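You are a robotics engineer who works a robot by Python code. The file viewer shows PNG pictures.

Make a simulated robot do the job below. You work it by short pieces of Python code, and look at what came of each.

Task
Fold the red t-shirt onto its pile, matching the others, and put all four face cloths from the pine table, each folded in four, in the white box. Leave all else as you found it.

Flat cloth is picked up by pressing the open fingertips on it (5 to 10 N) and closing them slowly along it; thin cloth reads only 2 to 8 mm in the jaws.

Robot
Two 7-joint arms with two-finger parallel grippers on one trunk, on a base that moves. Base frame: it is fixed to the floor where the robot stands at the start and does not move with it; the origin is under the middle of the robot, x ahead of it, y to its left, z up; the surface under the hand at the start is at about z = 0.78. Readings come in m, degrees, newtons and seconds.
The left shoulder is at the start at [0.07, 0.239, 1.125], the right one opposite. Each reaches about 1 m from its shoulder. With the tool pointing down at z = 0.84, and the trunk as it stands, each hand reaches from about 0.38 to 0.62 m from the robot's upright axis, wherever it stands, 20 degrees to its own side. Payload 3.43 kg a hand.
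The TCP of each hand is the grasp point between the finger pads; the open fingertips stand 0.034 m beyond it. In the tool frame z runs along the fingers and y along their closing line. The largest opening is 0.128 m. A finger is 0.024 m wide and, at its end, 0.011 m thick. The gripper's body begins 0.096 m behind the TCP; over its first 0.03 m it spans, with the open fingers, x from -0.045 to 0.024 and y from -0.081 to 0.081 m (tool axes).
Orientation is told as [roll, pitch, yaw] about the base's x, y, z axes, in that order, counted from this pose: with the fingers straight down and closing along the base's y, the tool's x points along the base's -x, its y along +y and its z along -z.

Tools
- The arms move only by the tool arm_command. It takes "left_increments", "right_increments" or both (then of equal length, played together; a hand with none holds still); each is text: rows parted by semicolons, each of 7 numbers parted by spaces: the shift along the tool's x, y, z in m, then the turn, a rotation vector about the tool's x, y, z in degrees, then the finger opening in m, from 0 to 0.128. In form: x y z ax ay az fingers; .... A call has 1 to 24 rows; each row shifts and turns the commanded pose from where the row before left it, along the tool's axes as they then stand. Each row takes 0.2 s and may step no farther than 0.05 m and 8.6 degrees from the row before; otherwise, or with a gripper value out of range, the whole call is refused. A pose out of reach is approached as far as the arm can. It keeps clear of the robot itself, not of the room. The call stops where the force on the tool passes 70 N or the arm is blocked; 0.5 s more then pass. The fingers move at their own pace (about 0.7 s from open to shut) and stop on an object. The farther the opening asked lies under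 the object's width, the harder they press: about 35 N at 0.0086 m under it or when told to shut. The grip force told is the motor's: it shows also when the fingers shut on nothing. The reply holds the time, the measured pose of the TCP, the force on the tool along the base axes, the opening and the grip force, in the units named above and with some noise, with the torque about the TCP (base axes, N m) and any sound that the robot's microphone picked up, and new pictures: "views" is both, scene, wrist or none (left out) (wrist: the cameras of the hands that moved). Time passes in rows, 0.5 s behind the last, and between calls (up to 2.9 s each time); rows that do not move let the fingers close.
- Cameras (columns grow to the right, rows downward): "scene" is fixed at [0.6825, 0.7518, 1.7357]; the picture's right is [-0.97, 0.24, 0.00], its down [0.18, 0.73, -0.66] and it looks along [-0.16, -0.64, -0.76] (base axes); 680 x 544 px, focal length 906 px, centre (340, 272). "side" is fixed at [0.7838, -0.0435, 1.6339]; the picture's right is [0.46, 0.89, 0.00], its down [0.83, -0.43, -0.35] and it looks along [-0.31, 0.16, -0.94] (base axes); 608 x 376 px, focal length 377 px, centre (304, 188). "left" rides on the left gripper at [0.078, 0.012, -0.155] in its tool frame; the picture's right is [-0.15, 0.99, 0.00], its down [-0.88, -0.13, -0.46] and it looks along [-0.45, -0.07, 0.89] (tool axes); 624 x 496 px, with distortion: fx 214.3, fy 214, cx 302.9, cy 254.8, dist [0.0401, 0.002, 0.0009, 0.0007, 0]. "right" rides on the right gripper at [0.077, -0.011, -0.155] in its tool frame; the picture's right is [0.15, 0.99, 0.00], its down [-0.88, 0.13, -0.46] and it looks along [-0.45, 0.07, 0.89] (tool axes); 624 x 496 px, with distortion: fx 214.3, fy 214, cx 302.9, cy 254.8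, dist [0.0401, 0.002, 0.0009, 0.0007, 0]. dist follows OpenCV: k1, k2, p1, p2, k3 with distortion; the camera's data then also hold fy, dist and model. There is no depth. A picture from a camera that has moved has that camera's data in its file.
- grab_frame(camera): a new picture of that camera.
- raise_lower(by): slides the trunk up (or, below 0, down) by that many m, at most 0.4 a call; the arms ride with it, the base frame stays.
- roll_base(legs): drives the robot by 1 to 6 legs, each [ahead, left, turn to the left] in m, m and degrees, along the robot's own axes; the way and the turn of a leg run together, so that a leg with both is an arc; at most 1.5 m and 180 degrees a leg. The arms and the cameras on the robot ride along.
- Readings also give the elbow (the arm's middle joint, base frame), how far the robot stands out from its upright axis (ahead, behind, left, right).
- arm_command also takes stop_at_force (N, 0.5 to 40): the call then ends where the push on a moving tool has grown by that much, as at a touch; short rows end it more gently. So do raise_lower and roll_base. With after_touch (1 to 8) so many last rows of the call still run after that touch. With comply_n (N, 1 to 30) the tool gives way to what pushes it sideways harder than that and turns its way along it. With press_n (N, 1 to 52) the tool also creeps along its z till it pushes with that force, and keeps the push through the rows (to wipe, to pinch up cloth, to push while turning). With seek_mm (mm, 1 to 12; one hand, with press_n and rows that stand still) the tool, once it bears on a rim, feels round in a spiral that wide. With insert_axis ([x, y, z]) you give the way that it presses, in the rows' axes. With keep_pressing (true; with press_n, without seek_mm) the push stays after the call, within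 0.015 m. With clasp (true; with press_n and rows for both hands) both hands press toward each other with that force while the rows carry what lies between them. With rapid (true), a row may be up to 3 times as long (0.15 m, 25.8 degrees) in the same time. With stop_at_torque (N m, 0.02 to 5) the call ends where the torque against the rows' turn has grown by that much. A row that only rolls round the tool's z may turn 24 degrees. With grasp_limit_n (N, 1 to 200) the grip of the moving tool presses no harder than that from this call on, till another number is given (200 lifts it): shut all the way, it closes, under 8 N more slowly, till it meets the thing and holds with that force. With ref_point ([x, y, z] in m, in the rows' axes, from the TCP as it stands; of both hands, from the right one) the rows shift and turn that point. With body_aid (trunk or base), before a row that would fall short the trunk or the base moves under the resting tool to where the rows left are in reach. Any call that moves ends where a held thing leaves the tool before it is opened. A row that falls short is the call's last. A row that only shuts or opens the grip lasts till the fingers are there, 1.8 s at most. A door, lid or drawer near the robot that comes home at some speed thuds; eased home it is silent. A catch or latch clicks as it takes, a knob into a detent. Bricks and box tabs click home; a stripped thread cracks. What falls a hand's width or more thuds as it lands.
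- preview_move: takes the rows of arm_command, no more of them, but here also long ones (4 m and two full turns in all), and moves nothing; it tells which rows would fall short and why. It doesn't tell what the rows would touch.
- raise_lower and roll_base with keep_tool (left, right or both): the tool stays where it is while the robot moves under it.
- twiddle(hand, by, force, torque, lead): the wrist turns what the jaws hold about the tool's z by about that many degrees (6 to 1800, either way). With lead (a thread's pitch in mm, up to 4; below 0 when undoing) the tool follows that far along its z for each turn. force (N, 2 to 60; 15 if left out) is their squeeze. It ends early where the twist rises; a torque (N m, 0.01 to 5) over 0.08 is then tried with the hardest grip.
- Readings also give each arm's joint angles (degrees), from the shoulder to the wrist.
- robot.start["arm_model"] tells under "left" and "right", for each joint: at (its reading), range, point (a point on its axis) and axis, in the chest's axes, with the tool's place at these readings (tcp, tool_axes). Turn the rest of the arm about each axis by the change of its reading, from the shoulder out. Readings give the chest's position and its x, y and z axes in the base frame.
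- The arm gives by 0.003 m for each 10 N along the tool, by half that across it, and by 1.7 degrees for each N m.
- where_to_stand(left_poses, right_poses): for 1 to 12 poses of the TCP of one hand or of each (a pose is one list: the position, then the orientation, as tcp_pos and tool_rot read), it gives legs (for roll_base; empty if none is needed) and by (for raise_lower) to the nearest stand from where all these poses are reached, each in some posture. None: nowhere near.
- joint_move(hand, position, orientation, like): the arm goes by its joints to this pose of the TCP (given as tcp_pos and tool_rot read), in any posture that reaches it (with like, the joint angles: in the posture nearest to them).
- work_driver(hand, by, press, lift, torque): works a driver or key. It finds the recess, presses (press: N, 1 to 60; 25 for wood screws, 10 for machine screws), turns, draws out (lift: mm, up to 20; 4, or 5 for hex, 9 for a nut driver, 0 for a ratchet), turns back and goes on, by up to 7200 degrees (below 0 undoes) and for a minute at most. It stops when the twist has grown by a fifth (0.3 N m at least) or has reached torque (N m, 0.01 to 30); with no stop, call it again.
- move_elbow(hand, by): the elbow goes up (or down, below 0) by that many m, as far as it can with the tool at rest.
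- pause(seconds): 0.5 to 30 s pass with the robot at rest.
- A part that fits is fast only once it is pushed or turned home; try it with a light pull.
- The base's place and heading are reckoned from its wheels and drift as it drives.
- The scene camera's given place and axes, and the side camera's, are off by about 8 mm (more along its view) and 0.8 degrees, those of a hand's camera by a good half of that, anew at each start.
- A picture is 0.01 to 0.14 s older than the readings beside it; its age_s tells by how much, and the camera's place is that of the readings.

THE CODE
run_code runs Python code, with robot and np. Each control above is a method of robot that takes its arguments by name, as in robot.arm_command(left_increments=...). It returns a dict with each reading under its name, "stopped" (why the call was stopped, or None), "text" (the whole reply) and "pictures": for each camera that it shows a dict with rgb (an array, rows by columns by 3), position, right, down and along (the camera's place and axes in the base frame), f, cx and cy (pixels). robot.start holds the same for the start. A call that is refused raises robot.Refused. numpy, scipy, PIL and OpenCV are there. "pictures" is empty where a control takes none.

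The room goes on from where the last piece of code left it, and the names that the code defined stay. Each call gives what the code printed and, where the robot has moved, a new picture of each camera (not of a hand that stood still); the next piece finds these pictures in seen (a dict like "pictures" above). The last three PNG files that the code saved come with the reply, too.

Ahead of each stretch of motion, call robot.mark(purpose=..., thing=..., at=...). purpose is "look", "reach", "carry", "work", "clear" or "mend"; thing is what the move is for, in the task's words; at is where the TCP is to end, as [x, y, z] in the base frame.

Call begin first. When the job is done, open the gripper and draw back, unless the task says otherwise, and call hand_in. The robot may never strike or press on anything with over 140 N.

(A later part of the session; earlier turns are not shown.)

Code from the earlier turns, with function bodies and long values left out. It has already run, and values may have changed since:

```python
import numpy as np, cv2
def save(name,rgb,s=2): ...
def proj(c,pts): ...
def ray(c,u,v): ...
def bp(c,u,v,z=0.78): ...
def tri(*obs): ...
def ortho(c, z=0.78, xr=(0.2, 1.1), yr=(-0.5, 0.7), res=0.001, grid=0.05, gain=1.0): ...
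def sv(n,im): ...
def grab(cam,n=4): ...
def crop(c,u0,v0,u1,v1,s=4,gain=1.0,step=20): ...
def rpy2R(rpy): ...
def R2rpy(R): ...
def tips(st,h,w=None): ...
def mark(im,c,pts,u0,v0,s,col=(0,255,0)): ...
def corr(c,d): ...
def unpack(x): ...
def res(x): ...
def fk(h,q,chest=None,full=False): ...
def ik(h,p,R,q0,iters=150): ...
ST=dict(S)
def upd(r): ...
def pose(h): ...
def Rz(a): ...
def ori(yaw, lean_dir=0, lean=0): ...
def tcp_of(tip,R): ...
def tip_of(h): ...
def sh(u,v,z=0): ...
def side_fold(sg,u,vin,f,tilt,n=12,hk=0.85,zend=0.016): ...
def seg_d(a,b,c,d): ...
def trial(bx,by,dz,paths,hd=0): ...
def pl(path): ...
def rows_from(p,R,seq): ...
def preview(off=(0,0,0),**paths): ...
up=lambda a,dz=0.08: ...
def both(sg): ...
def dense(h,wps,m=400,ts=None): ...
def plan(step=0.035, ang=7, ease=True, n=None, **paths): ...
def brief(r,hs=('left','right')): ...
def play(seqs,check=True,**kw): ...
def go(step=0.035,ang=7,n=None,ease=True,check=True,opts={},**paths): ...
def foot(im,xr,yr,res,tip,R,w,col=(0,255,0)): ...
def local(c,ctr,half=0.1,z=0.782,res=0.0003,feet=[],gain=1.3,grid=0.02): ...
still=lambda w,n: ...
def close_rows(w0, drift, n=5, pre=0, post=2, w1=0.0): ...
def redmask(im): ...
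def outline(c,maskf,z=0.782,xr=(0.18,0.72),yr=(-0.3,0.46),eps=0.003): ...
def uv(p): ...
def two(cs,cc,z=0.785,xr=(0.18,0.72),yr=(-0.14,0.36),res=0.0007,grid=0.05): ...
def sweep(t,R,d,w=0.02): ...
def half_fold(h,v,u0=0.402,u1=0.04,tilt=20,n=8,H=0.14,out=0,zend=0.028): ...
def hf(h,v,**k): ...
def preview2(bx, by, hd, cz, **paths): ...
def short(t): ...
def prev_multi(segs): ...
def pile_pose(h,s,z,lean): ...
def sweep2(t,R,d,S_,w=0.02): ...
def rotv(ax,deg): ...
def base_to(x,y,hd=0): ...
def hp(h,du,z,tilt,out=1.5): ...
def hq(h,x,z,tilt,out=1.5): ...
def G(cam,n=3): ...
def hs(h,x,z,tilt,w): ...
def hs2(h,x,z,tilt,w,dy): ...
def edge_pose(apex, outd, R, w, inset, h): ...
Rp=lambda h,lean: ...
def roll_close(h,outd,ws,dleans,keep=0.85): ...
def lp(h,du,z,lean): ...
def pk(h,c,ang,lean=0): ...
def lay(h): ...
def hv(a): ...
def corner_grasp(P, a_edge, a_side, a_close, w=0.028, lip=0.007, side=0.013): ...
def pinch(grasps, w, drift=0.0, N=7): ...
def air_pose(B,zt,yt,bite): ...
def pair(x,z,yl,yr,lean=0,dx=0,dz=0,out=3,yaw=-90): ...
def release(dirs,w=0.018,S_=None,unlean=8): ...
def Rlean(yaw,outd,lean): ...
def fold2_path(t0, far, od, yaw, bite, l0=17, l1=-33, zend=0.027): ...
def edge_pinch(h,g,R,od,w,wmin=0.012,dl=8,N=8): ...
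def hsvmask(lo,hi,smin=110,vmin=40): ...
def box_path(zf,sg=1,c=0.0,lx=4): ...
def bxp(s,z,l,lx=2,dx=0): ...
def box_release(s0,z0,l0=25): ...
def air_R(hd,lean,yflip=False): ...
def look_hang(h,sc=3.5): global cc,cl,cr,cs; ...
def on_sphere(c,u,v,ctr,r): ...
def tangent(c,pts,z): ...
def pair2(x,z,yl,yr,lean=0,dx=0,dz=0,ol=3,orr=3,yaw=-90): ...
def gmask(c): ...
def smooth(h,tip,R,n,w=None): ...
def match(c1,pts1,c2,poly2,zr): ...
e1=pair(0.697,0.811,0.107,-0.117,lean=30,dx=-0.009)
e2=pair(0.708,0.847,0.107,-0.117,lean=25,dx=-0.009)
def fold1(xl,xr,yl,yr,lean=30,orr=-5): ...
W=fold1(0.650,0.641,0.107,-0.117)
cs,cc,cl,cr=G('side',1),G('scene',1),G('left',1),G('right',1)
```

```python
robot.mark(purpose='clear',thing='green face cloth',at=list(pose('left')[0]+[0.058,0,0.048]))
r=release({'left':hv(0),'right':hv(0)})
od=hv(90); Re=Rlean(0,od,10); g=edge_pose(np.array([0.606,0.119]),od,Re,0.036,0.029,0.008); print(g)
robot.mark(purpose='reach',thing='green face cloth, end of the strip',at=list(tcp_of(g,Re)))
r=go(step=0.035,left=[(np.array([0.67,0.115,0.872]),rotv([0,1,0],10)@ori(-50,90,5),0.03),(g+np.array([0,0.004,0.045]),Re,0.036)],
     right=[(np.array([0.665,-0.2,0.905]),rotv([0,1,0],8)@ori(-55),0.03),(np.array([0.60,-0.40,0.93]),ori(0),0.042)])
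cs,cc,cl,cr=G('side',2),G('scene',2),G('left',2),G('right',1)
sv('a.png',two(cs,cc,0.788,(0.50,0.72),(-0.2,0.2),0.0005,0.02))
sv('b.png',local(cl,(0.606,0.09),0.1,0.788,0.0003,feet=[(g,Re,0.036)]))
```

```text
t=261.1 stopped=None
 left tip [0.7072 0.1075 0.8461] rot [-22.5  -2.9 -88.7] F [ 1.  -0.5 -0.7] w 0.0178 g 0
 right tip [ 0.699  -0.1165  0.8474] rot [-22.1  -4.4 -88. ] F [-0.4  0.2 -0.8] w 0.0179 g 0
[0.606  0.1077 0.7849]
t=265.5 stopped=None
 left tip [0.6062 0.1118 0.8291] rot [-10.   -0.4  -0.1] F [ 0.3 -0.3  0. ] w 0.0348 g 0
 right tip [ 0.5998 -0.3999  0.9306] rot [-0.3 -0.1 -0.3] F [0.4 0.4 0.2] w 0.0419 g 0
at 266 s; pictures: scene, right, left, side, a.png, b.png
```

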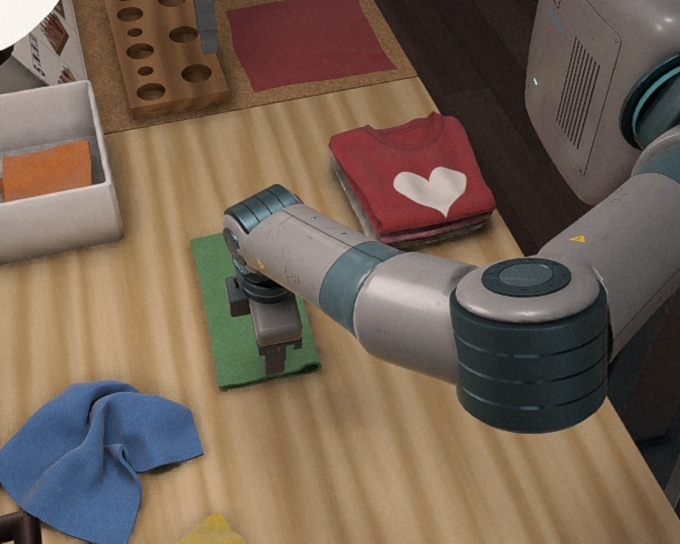

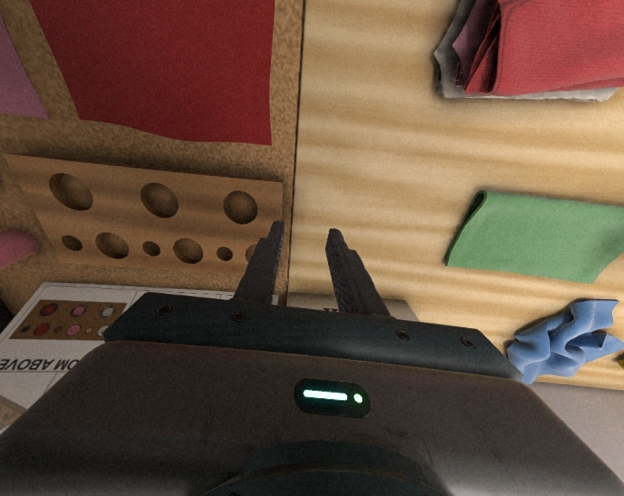

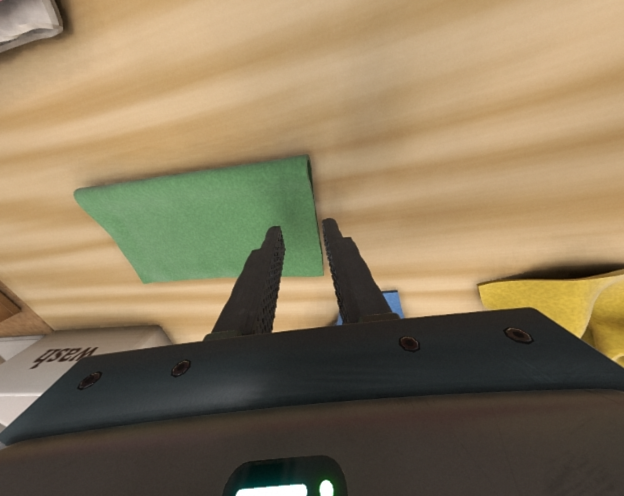

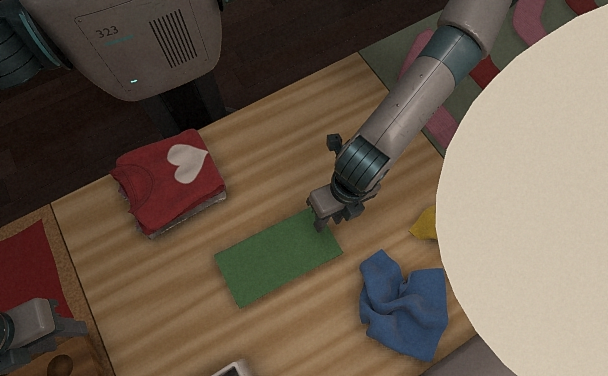

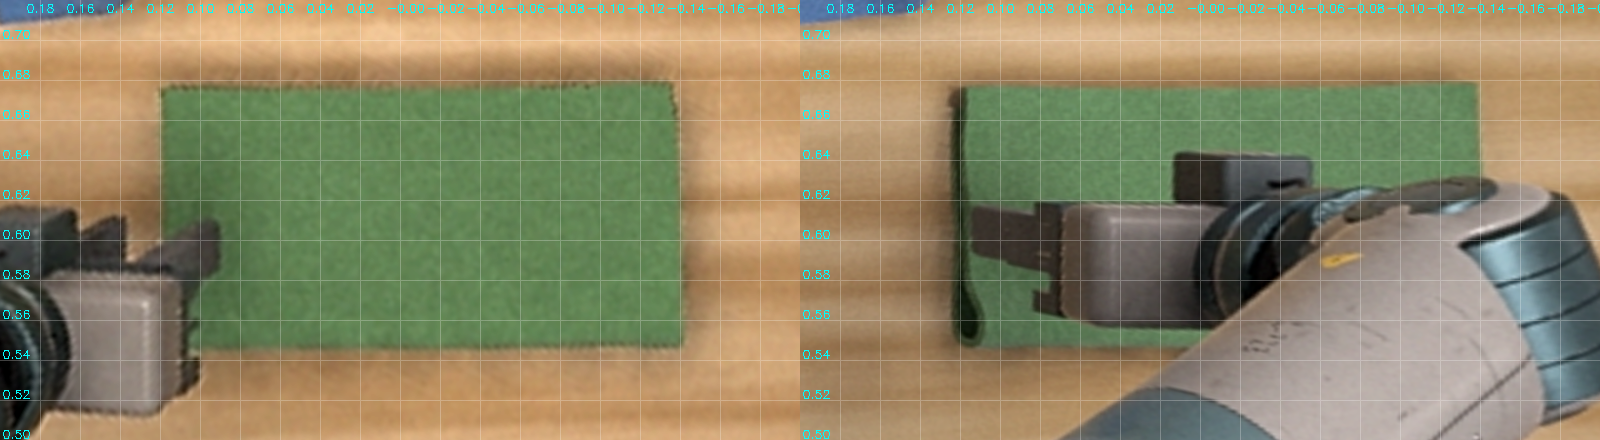

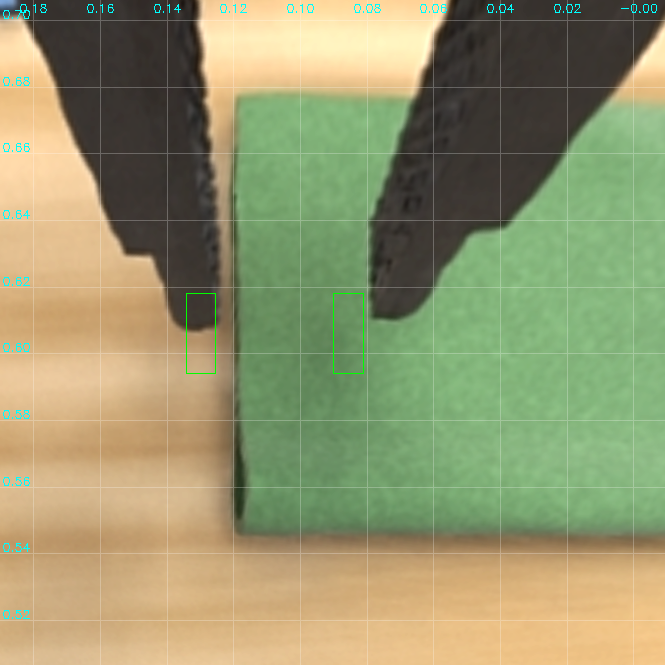

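```python
g=edge_pose(np.array([0.610,0.119]),od,Re,0.036,0.029,0.008)
r=edge_pinch('left',g,Re,od,0.036)
cs,cc,cl=G('side',1),G('scene',1),G('left',2)
sv('a.png',np.hstack([crop(cl,230,150,380,300,5,1.4,10),crop(cc,200,290,350,440,5,1.3,10)]))
```

```text
t=266.8 stopped=None
 left tip [0.6098 0.1075 0.7908] rot [-9.8  0.1 -0.1] F [-0.2  0.2 -0.1] w 0.0348 g 0
t=268.2 stopped=None
 left tip [0.61   0.1069 0.7848] rot [-9.3  0.  -0.1] F [-0.2  3.4  9.4] w 0.0350 g 2
t=270.3 stopped=None
 left tip [0.6102 0.0949 0.7849] rot [-17.8   0.   -0.1] F [0.4 1.9 5.8] w 0.0073 g 15
at 270 s; pictures: scene, left, side, a.png
```

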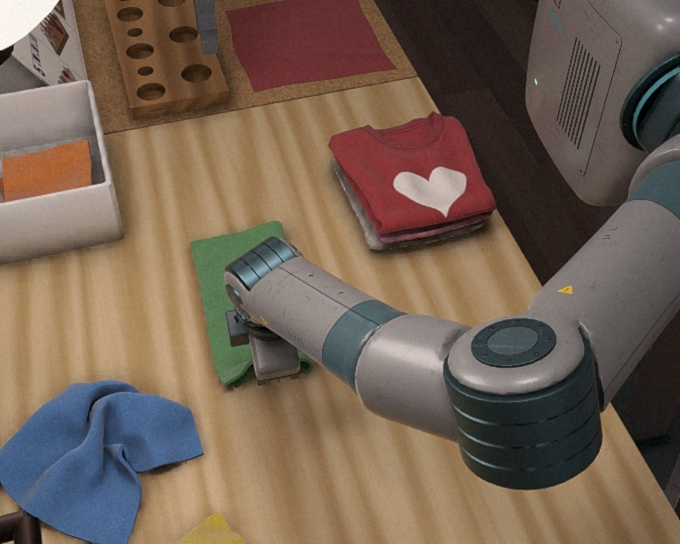

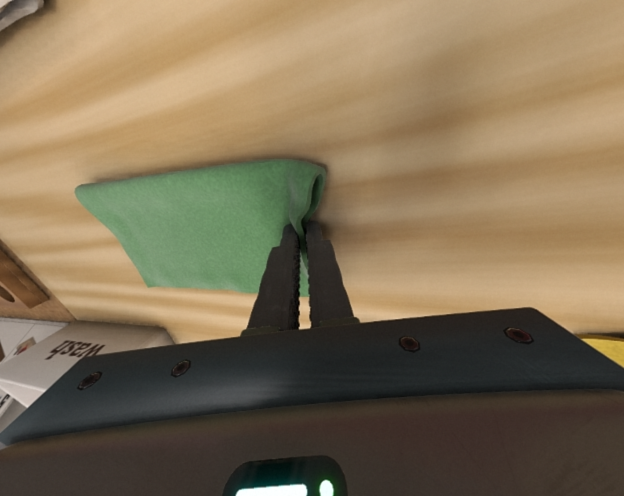

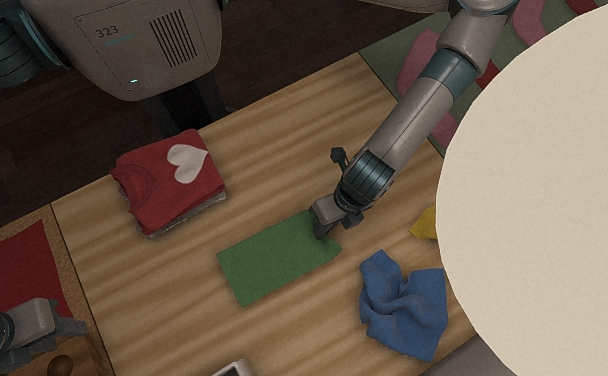

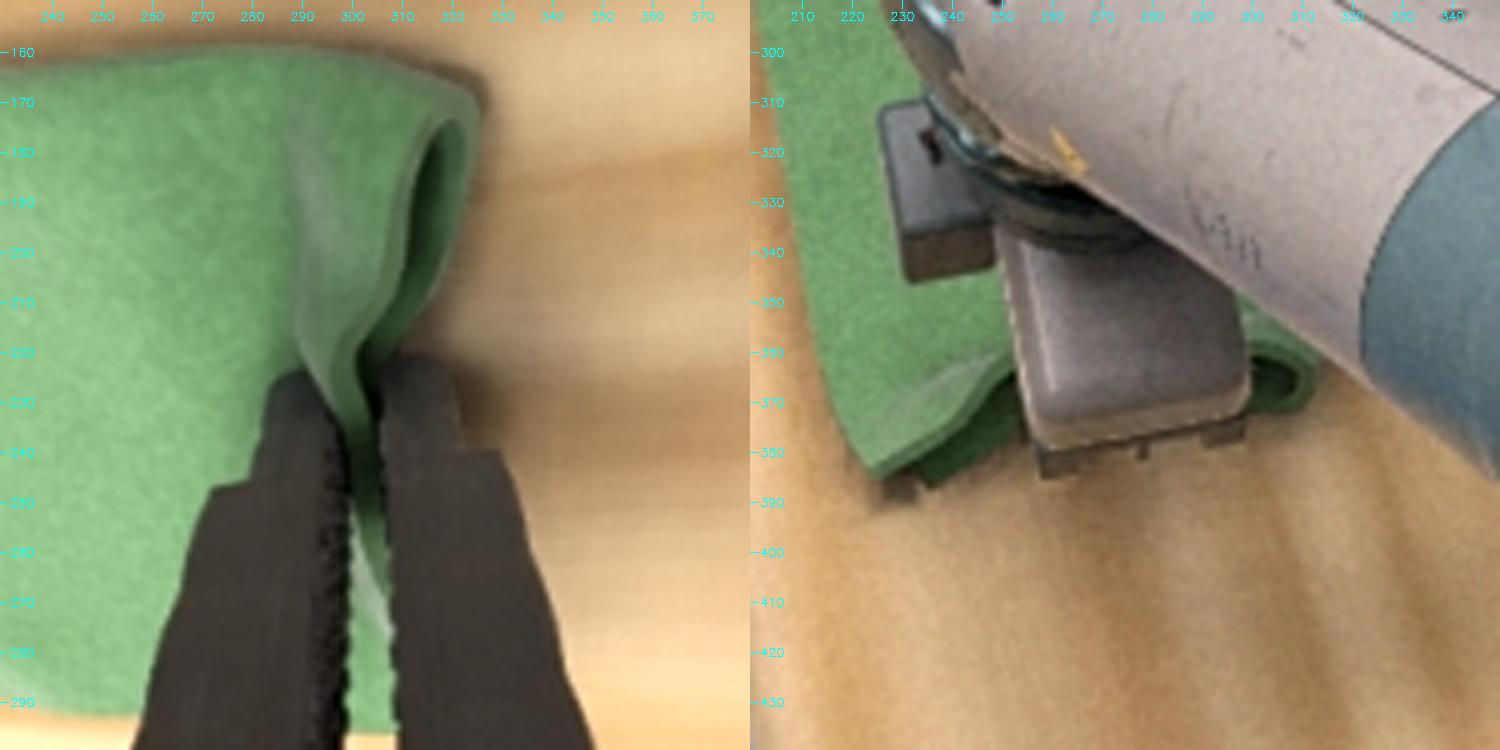

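```python
print(bp(cs,216.5,253,0.79),bp(cs,240.5,307,0.788))
W=fold2_path(tip_of('left'),(0.610,-0.137),od,0,0.034,zend=0.025)
robot.mark(purpose='work',thing='green face cloth, second fold',at=list(tcp_of(W[-1][0],W[-1][1])))
r=go(step=0.024,left=W)
cs,cc,cl,cr=G('side',1),G('scene',1),G('left',2),G('right',2)
sv('a.png',two(cs,cc,0.795,(0.50,0.72),(-0.2,0.1),0.0004,0.02))
sv('b.png',np.hstack([crop(cl,200,130,400,300,4,1.4,20),crop(cr,420,160,620,330,4,1.3,20)]))
```

```text
[ 0.5472 -0.1329  0.79  ] [ 0.6774 -0.1325  0.788 ]
t=273.9 stopped=None
 left tip [ 0.6103 -0.1043  0.8023] rot [32.7 -0.1 -0.1] F [0.  0.1 0.9] w 0.0068 g 13
at 274 s; pictures: scene, left, side, a.png, b.png
```

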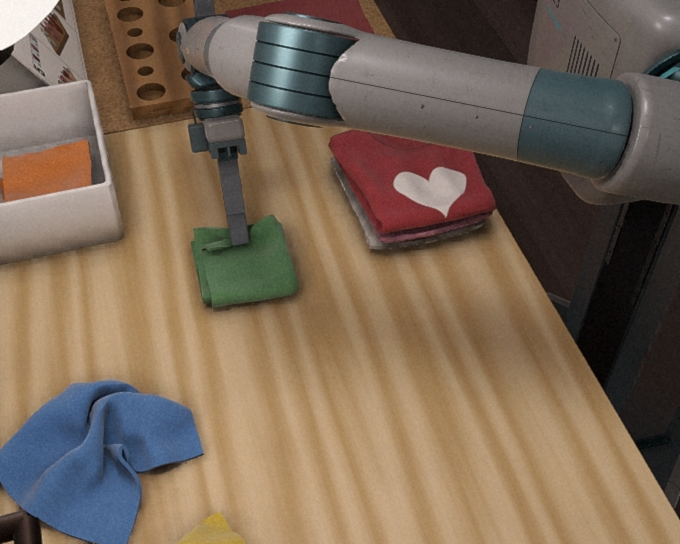

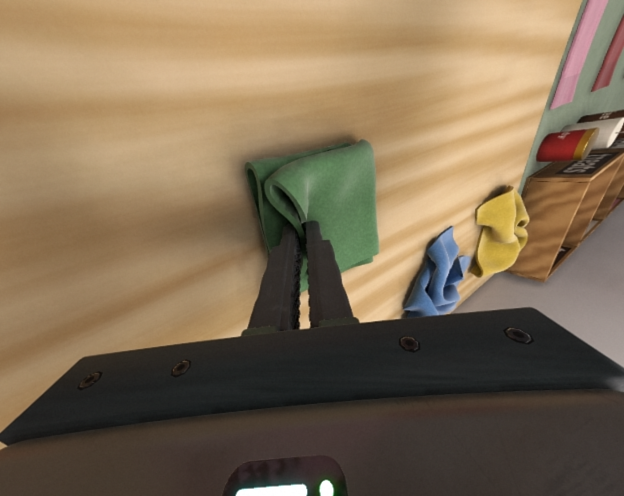

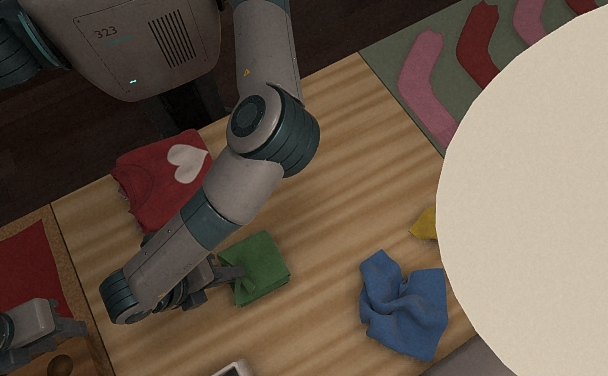

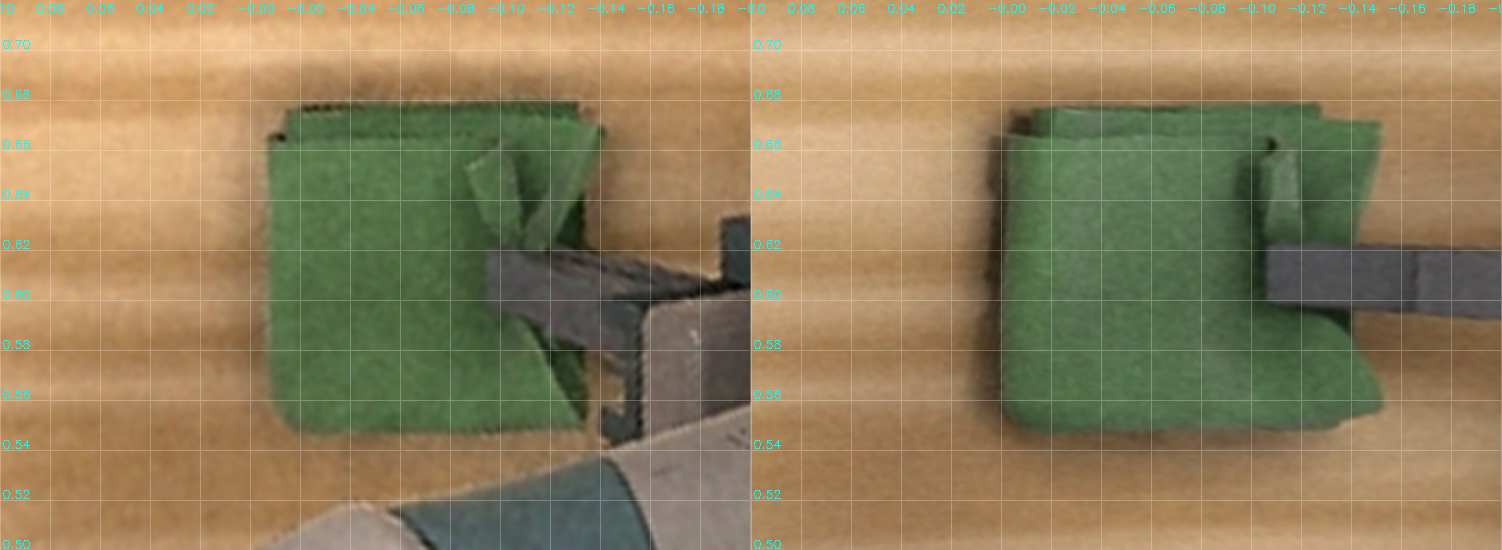

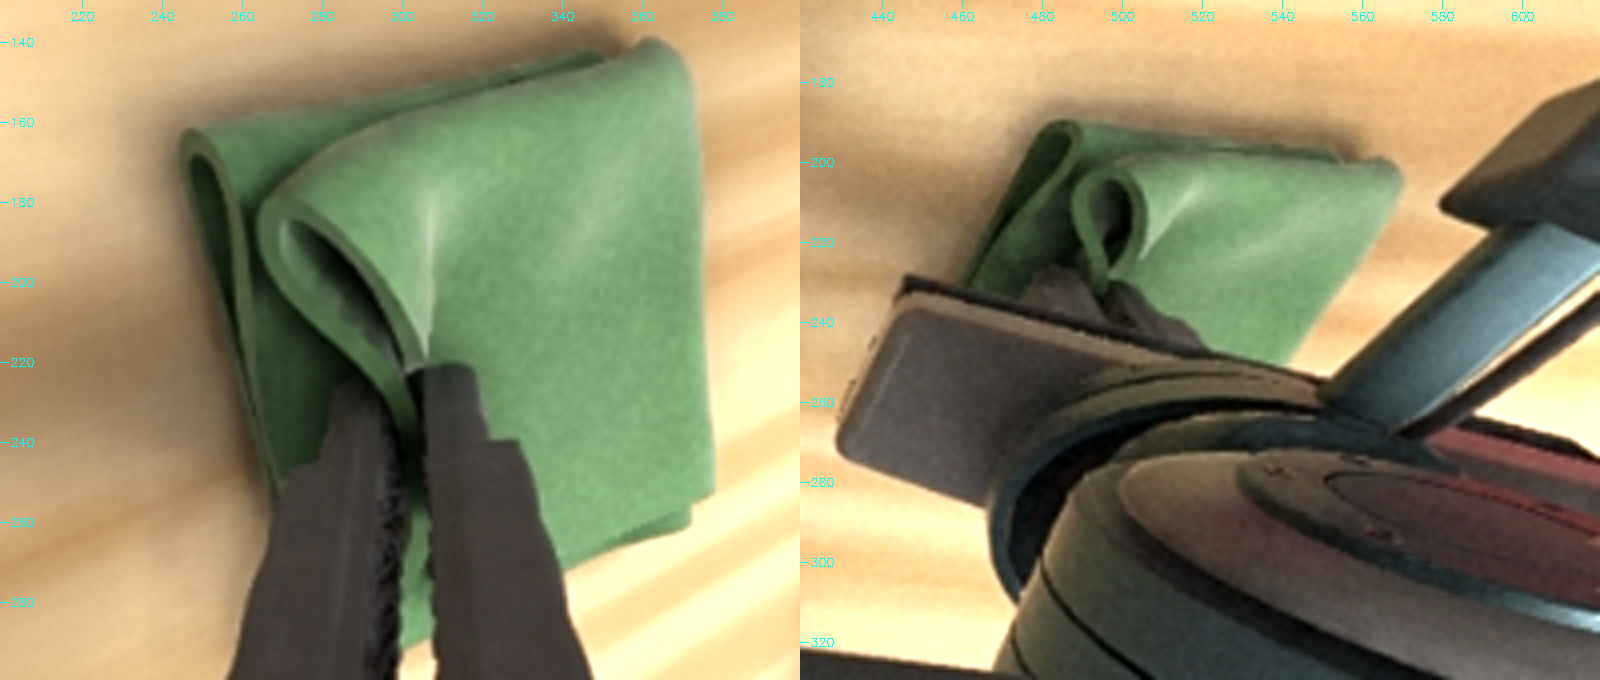

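```python
robot.mark(purpose='clear',thing='green face cloth',at=list(pose('left')[0]+[0,-0.058,0.048]))
r=release({'left':-od},w=0.02)
cs,cc,cl,cr=G('side',1),G('scene',1),G('left',2),G('right',2)
sv('a.png',two(cs,cc,0.795,(0.50,0.72),(-0.2,0.1),0.0004,0.02))
sv('b.png',np.hstack([crop(cl,260,130,460,300,4,1.4,20),crop(cr,420,160,620,330,4,1.3,20)]))
```

```text
t=276.9 stopped=None
 left tip [ 0.6109 -0.162   0.8502] rot [25.  0.  0.] F [ 0.   0.3 -0.3] w 0.0198 g 0
at 277 s; pictures: scene, left, side, a.png, b.png
```

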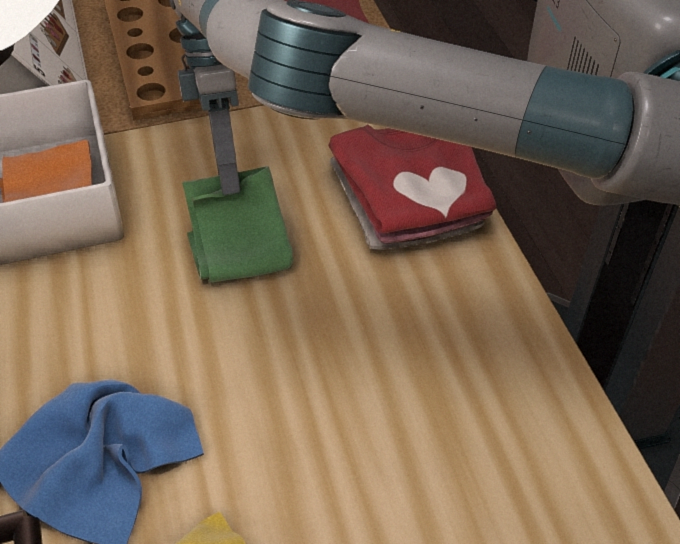

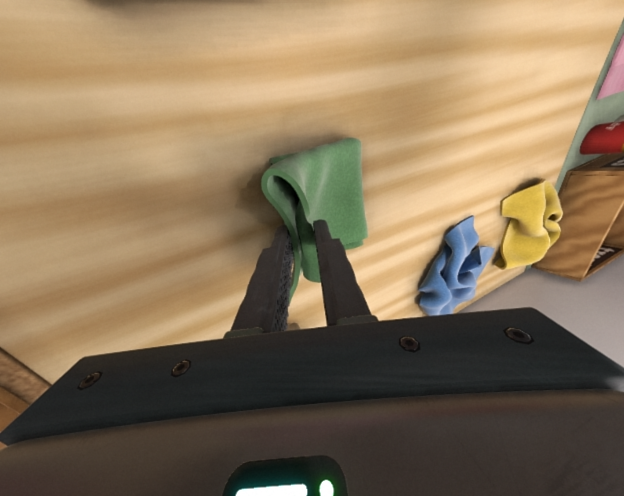

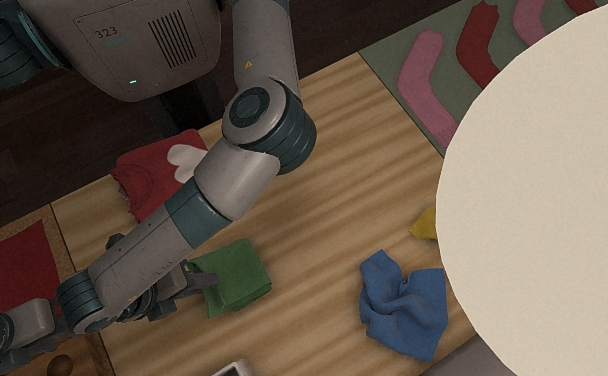

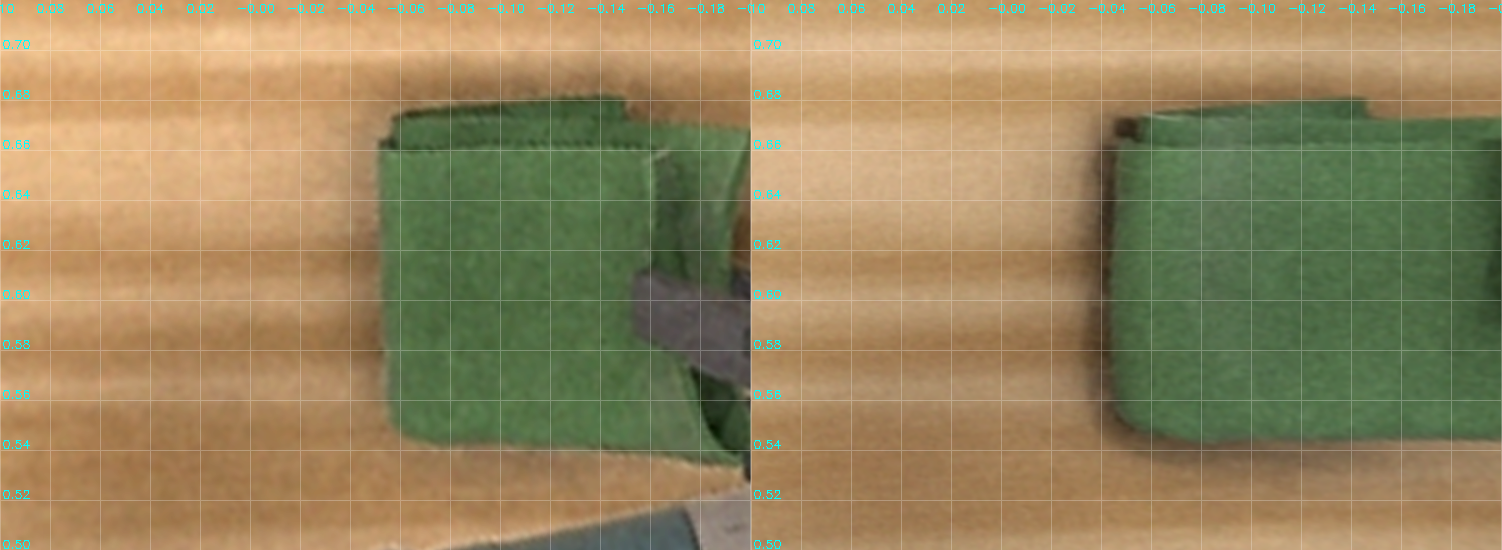

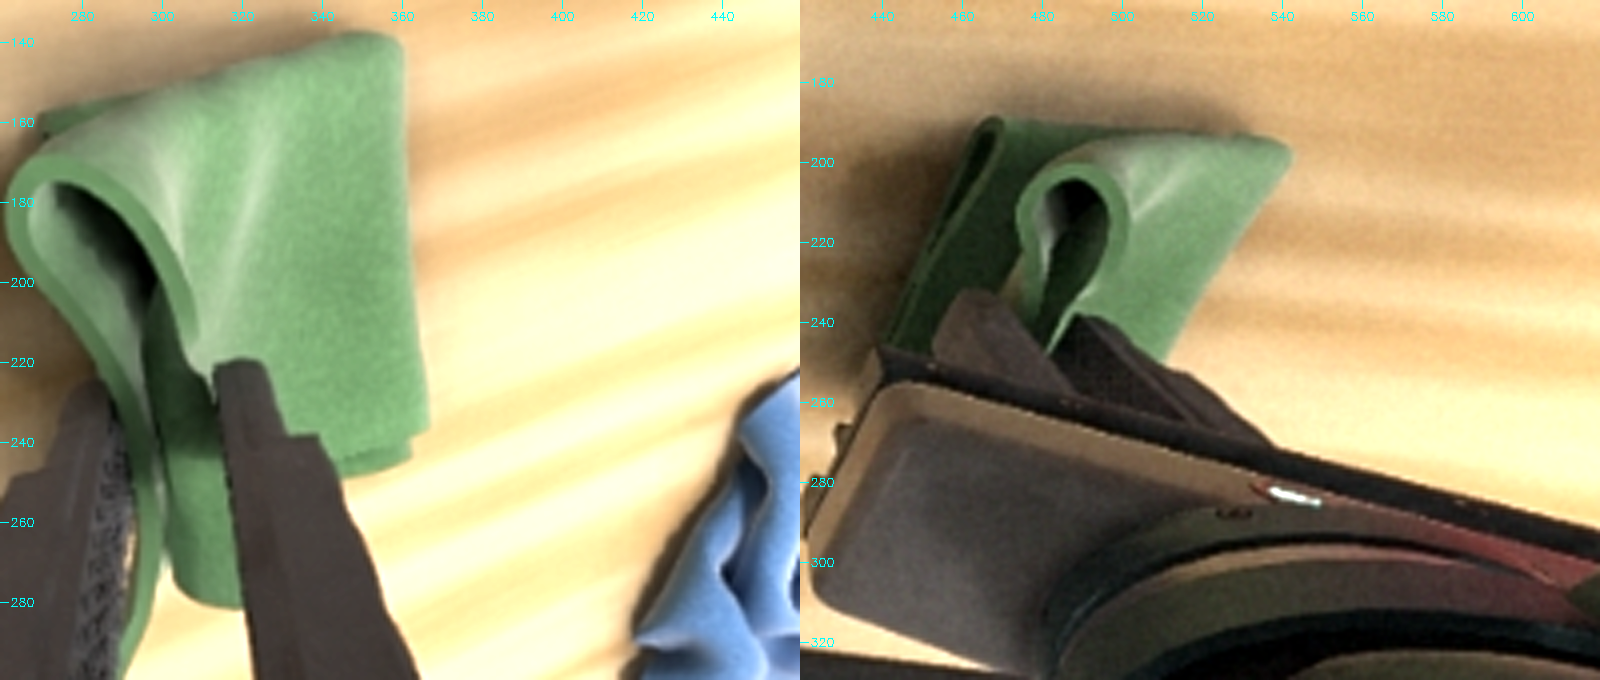

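```python
Rf=Rlean(0,od,-33); up=Rf[:,1]*np.sign(Rf[1,1])
t1=np.array([0.612,-0.121,0.804])
robot.mark(purpose='mend',thing='green face cloth, lay the top half back and let go',at=list(tcp_of(t1,Rf)))
sq=plan(step=0.014,left=[(np.array([0.6115,-0.142,0.832]),Rlean(0,od,-29),0.02),(t1,Rf,0.02)])['left']
sq+=[(tcp_of(t1+up*(w-0.02)/2,Rf),Rf,w) for w in(0.03,0.04,0.045,0.045)]
r=play({'left':sq})
cs,cc,cl,cr=G('side',1),G('scene',1),G('left',2),G('right',2)
sv('a.png',two(cs,cc,0.795,(0.50,0.72),(-0.22,0.08),0.0004,0.02))
sv('b.png',np.hstack([crop(cl,220,130,420,300,4,1.4,20),crop(cr,420,160,620,330,4,1.3,20)]))
```

```text
t=279.3 stopped=None
 left tip [ 0.6117 -0.1113  0.8123] rot [32.7 -0.2  0.3] F [ 0.2 -1.7  5.4] w 0.0447 g 0
at 279 s; pictures: scene, left, side, a.png, b.png
```

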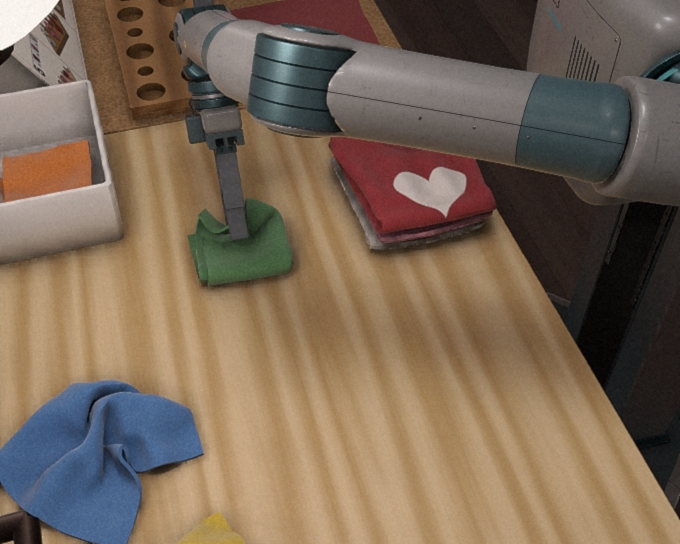

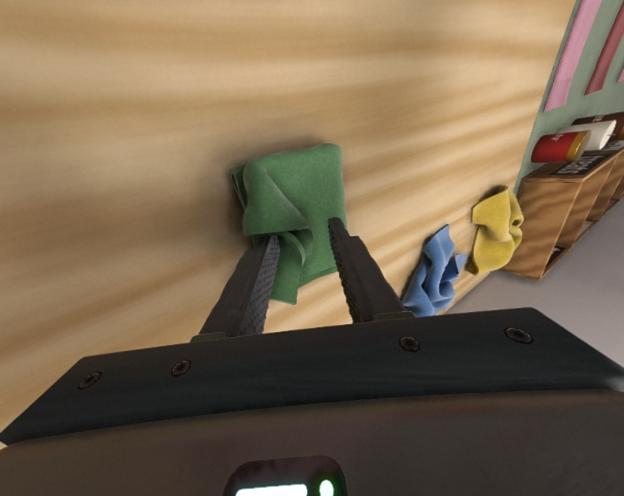

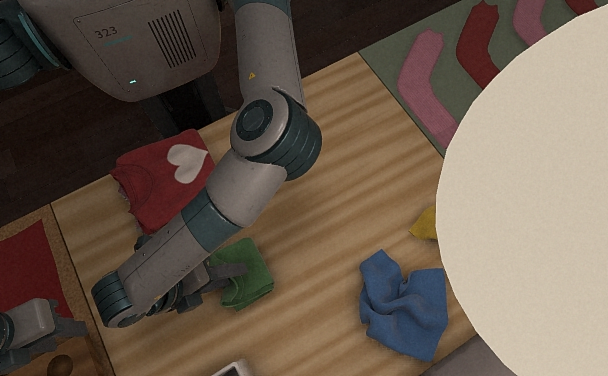

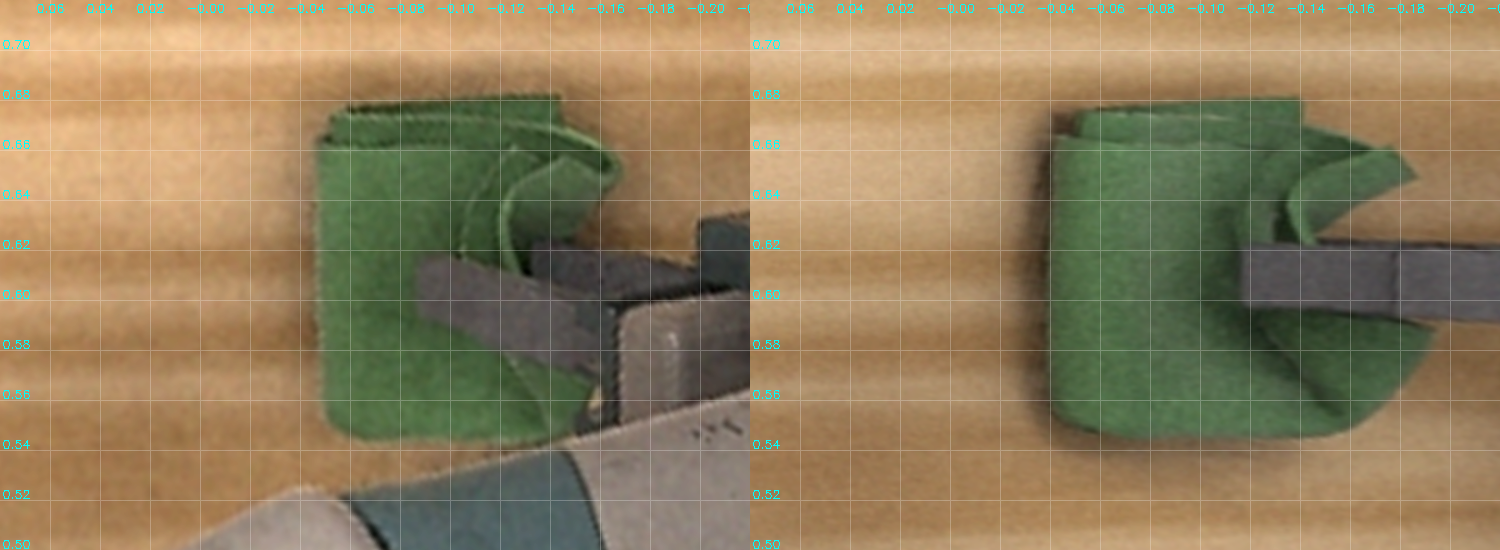

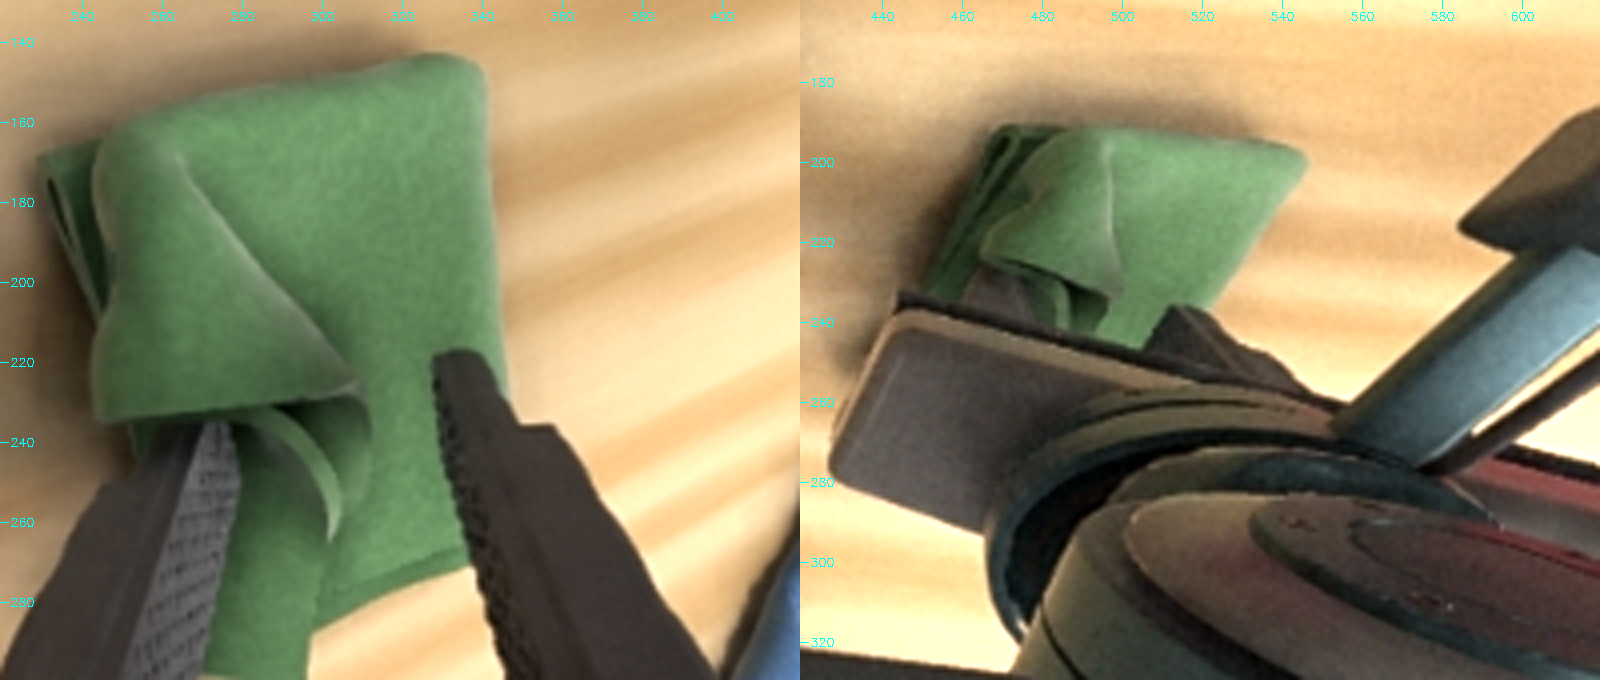

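```python
W=[(np.array([0.612,-0.119,0.8165]),Rlean(0,od,-29),0.045),(np.array([0.612,-0.15,0.817]),Rlean(0,od,-19),0.045),(np.array([0.612,-0.19,0.822]),Rlean(0,od,-10),0.045),(np.array([0.612,-0.205,0.85]),Rlean(0,od,-10),0.045)]
robot.mark(purpose='mend',thing='green face cloth, free the fingers',at=list(tcp_of(W[-1][0],W[-1][1])))
r=go(step=0.014,left=W)
cs,cc,cl,cr=G('side',1),G('scene',1),G('left',2),G('right',2)
sv('a.png',two(cs,cc,0.795,(0.50,0.72),(-0.24,0.06),0.0004,0.02))
sv('b.png',np.hstack([crop(cl,260,130,460,300,4,1.4,20),crop(cr,400,160,600,330,4,1.3,20)]))
```

```text
t=281.5 stopped=None
 left tip [ 0.6121 -0.2036  0.8485] rot [10.   0.2 -0.3] F [ 0.2  0.  -0.3] w 0.0449 g 0
at 282 s; pictures: scene, left, side, a.png, b.png
```

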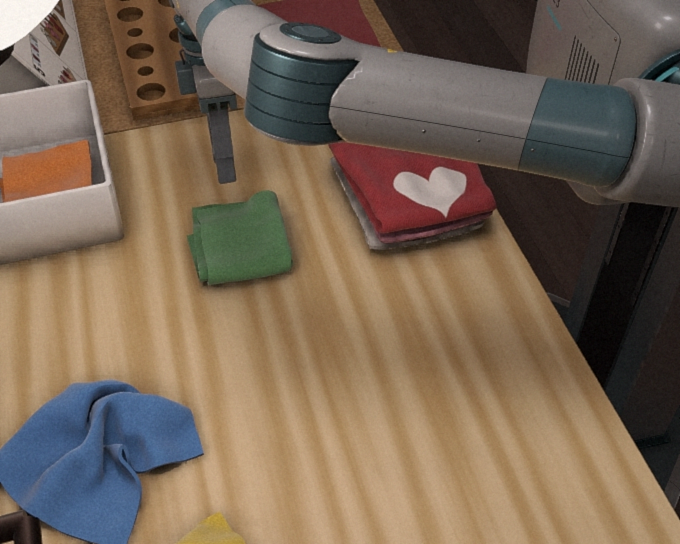

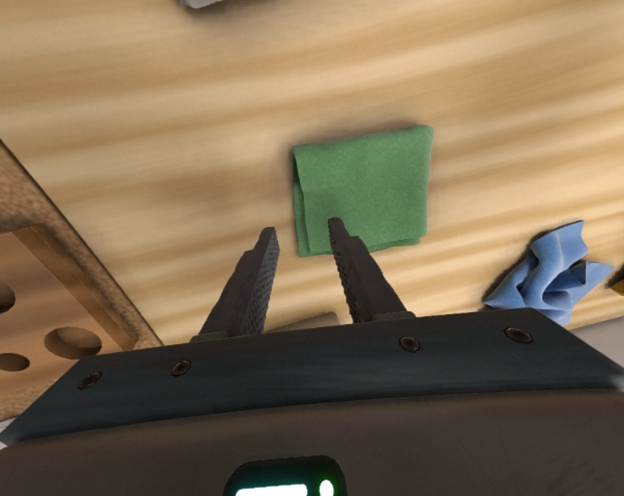

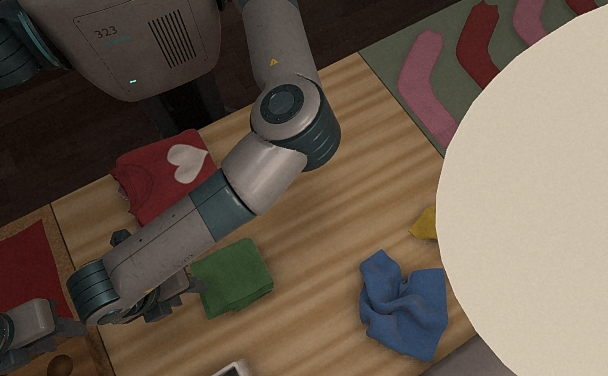

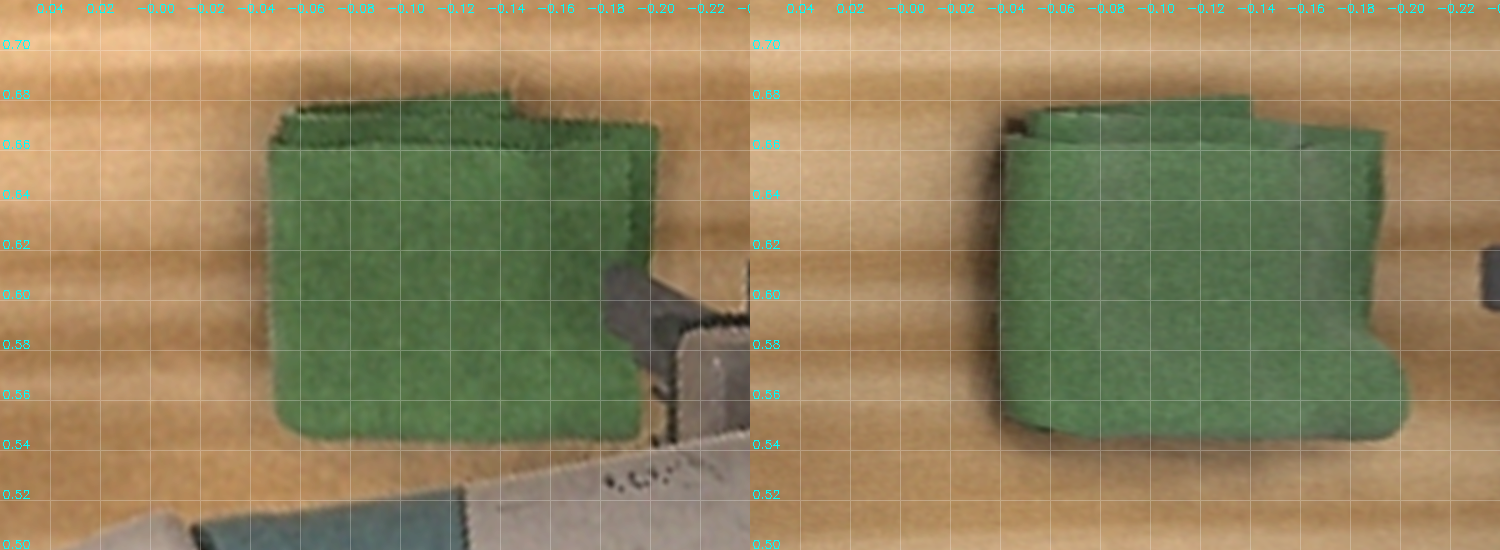

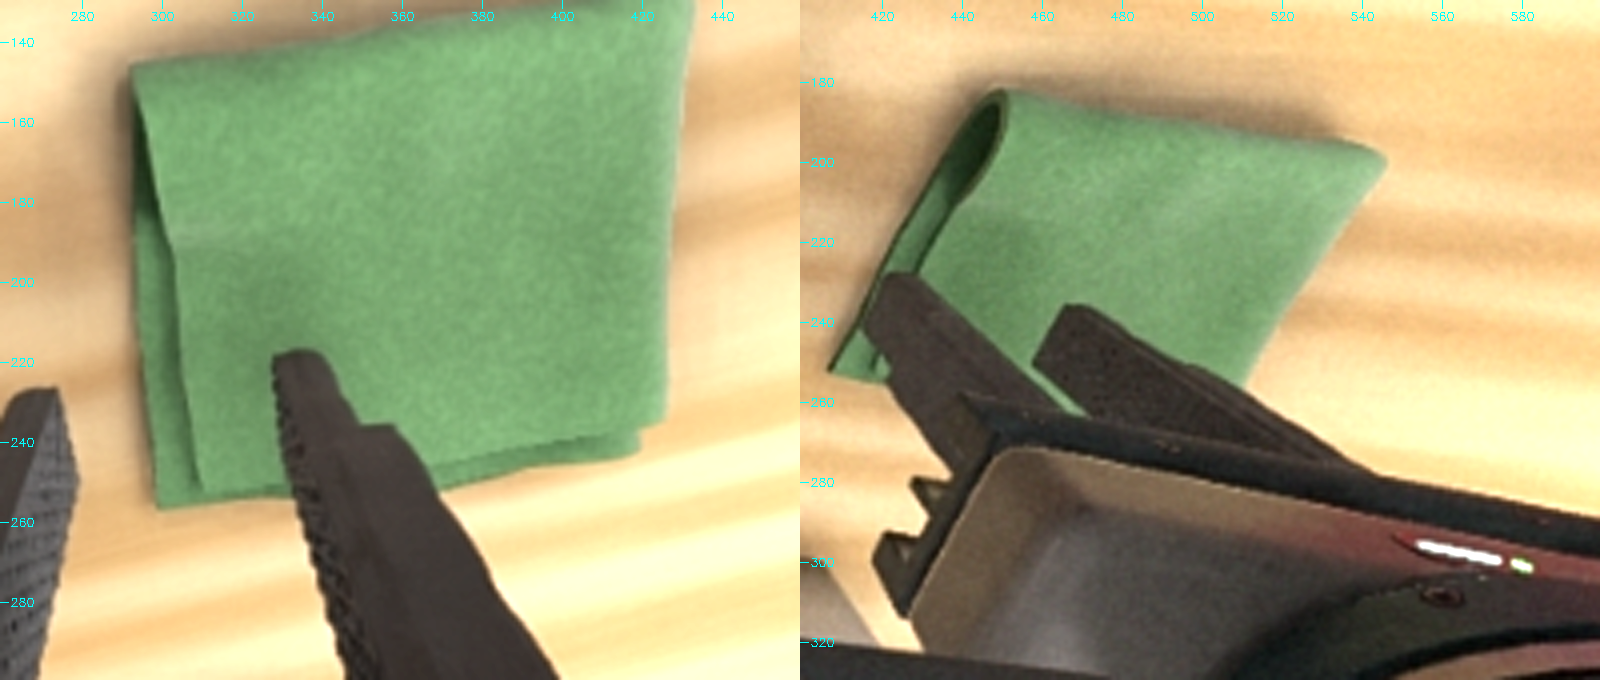

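```python
om=-od; Rm=Rlean(0,om,10); g=edge_pose(np.array([0.607,-0.200]),om,Rm,0.036,0.030,0.008); print(g)
robot.mark(purpose='mend',thing='green face cloth, redo the second fold',at=list(tcp_of(g,Rm)))
r=edge_pinch('left',g,Rm,om,0.036)
cl=G('left',2); sv('c.png',crop(cl,230,150,380,300,5,1.4,10))
if 0.004<ST['left_width']<0.012:
    t0=tip_of('left')
    W=[(np.array([0.608,t0[1]+dy,z]),Rlean(0,om,l),0) for dy,z,l in[(0.008,0.808,20),(0.035,0.845,20),(0.085,0.876,14),(0.14,0.886,6),(0.182,0.880,0)]]
    r=go(step=0.022,left=W)
cs,cc,cl,cr=G('side',2),G('scene',2),G('left',2),G('right',2)
sv('a.png',two(cs,cc,0.788,(0.50,0.72),(-0.22,0.08),0.0004,0.02))
sv('b.png',np.hstack([crop(cl,160,130,400,300,4,1.4,20),crop(cr,420,140,620,310,4,1.3,20)]))
```

```text
[ 0.607  -0.1877  0.7849]
t=283.1 stopped=None
 left tip [ 0.6069 -0.1876  0.7905] rot [10.1  0.4  0.2] F [ 0.  -0.2  0.2] w 0.0369 g 0
t=284.3 stopped=None
 left tip [ 0.607  -0.1869  0.7853] rot [9.8 0.2 0.2] F [-1.9 -1.9  9.8] w 0.0369 g 0
t=286.3 stopped=None
 left tip [ 0.6074 -0.1756  0.785 ] rot [18.2 -0.1  0.2] F [-0.1 -2.6  6.2] w 0.0068 g 16
t=289.4 stopped=None
 left tip [0.6074 0.0079 0.8766] rot [ 0.1  0.2 -0.1] F [ 0.1 -0.3 -0.6] w 0.0047 g 35
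at 290 s; pictures: scene, left, side, c.png, a.png, b.png
```

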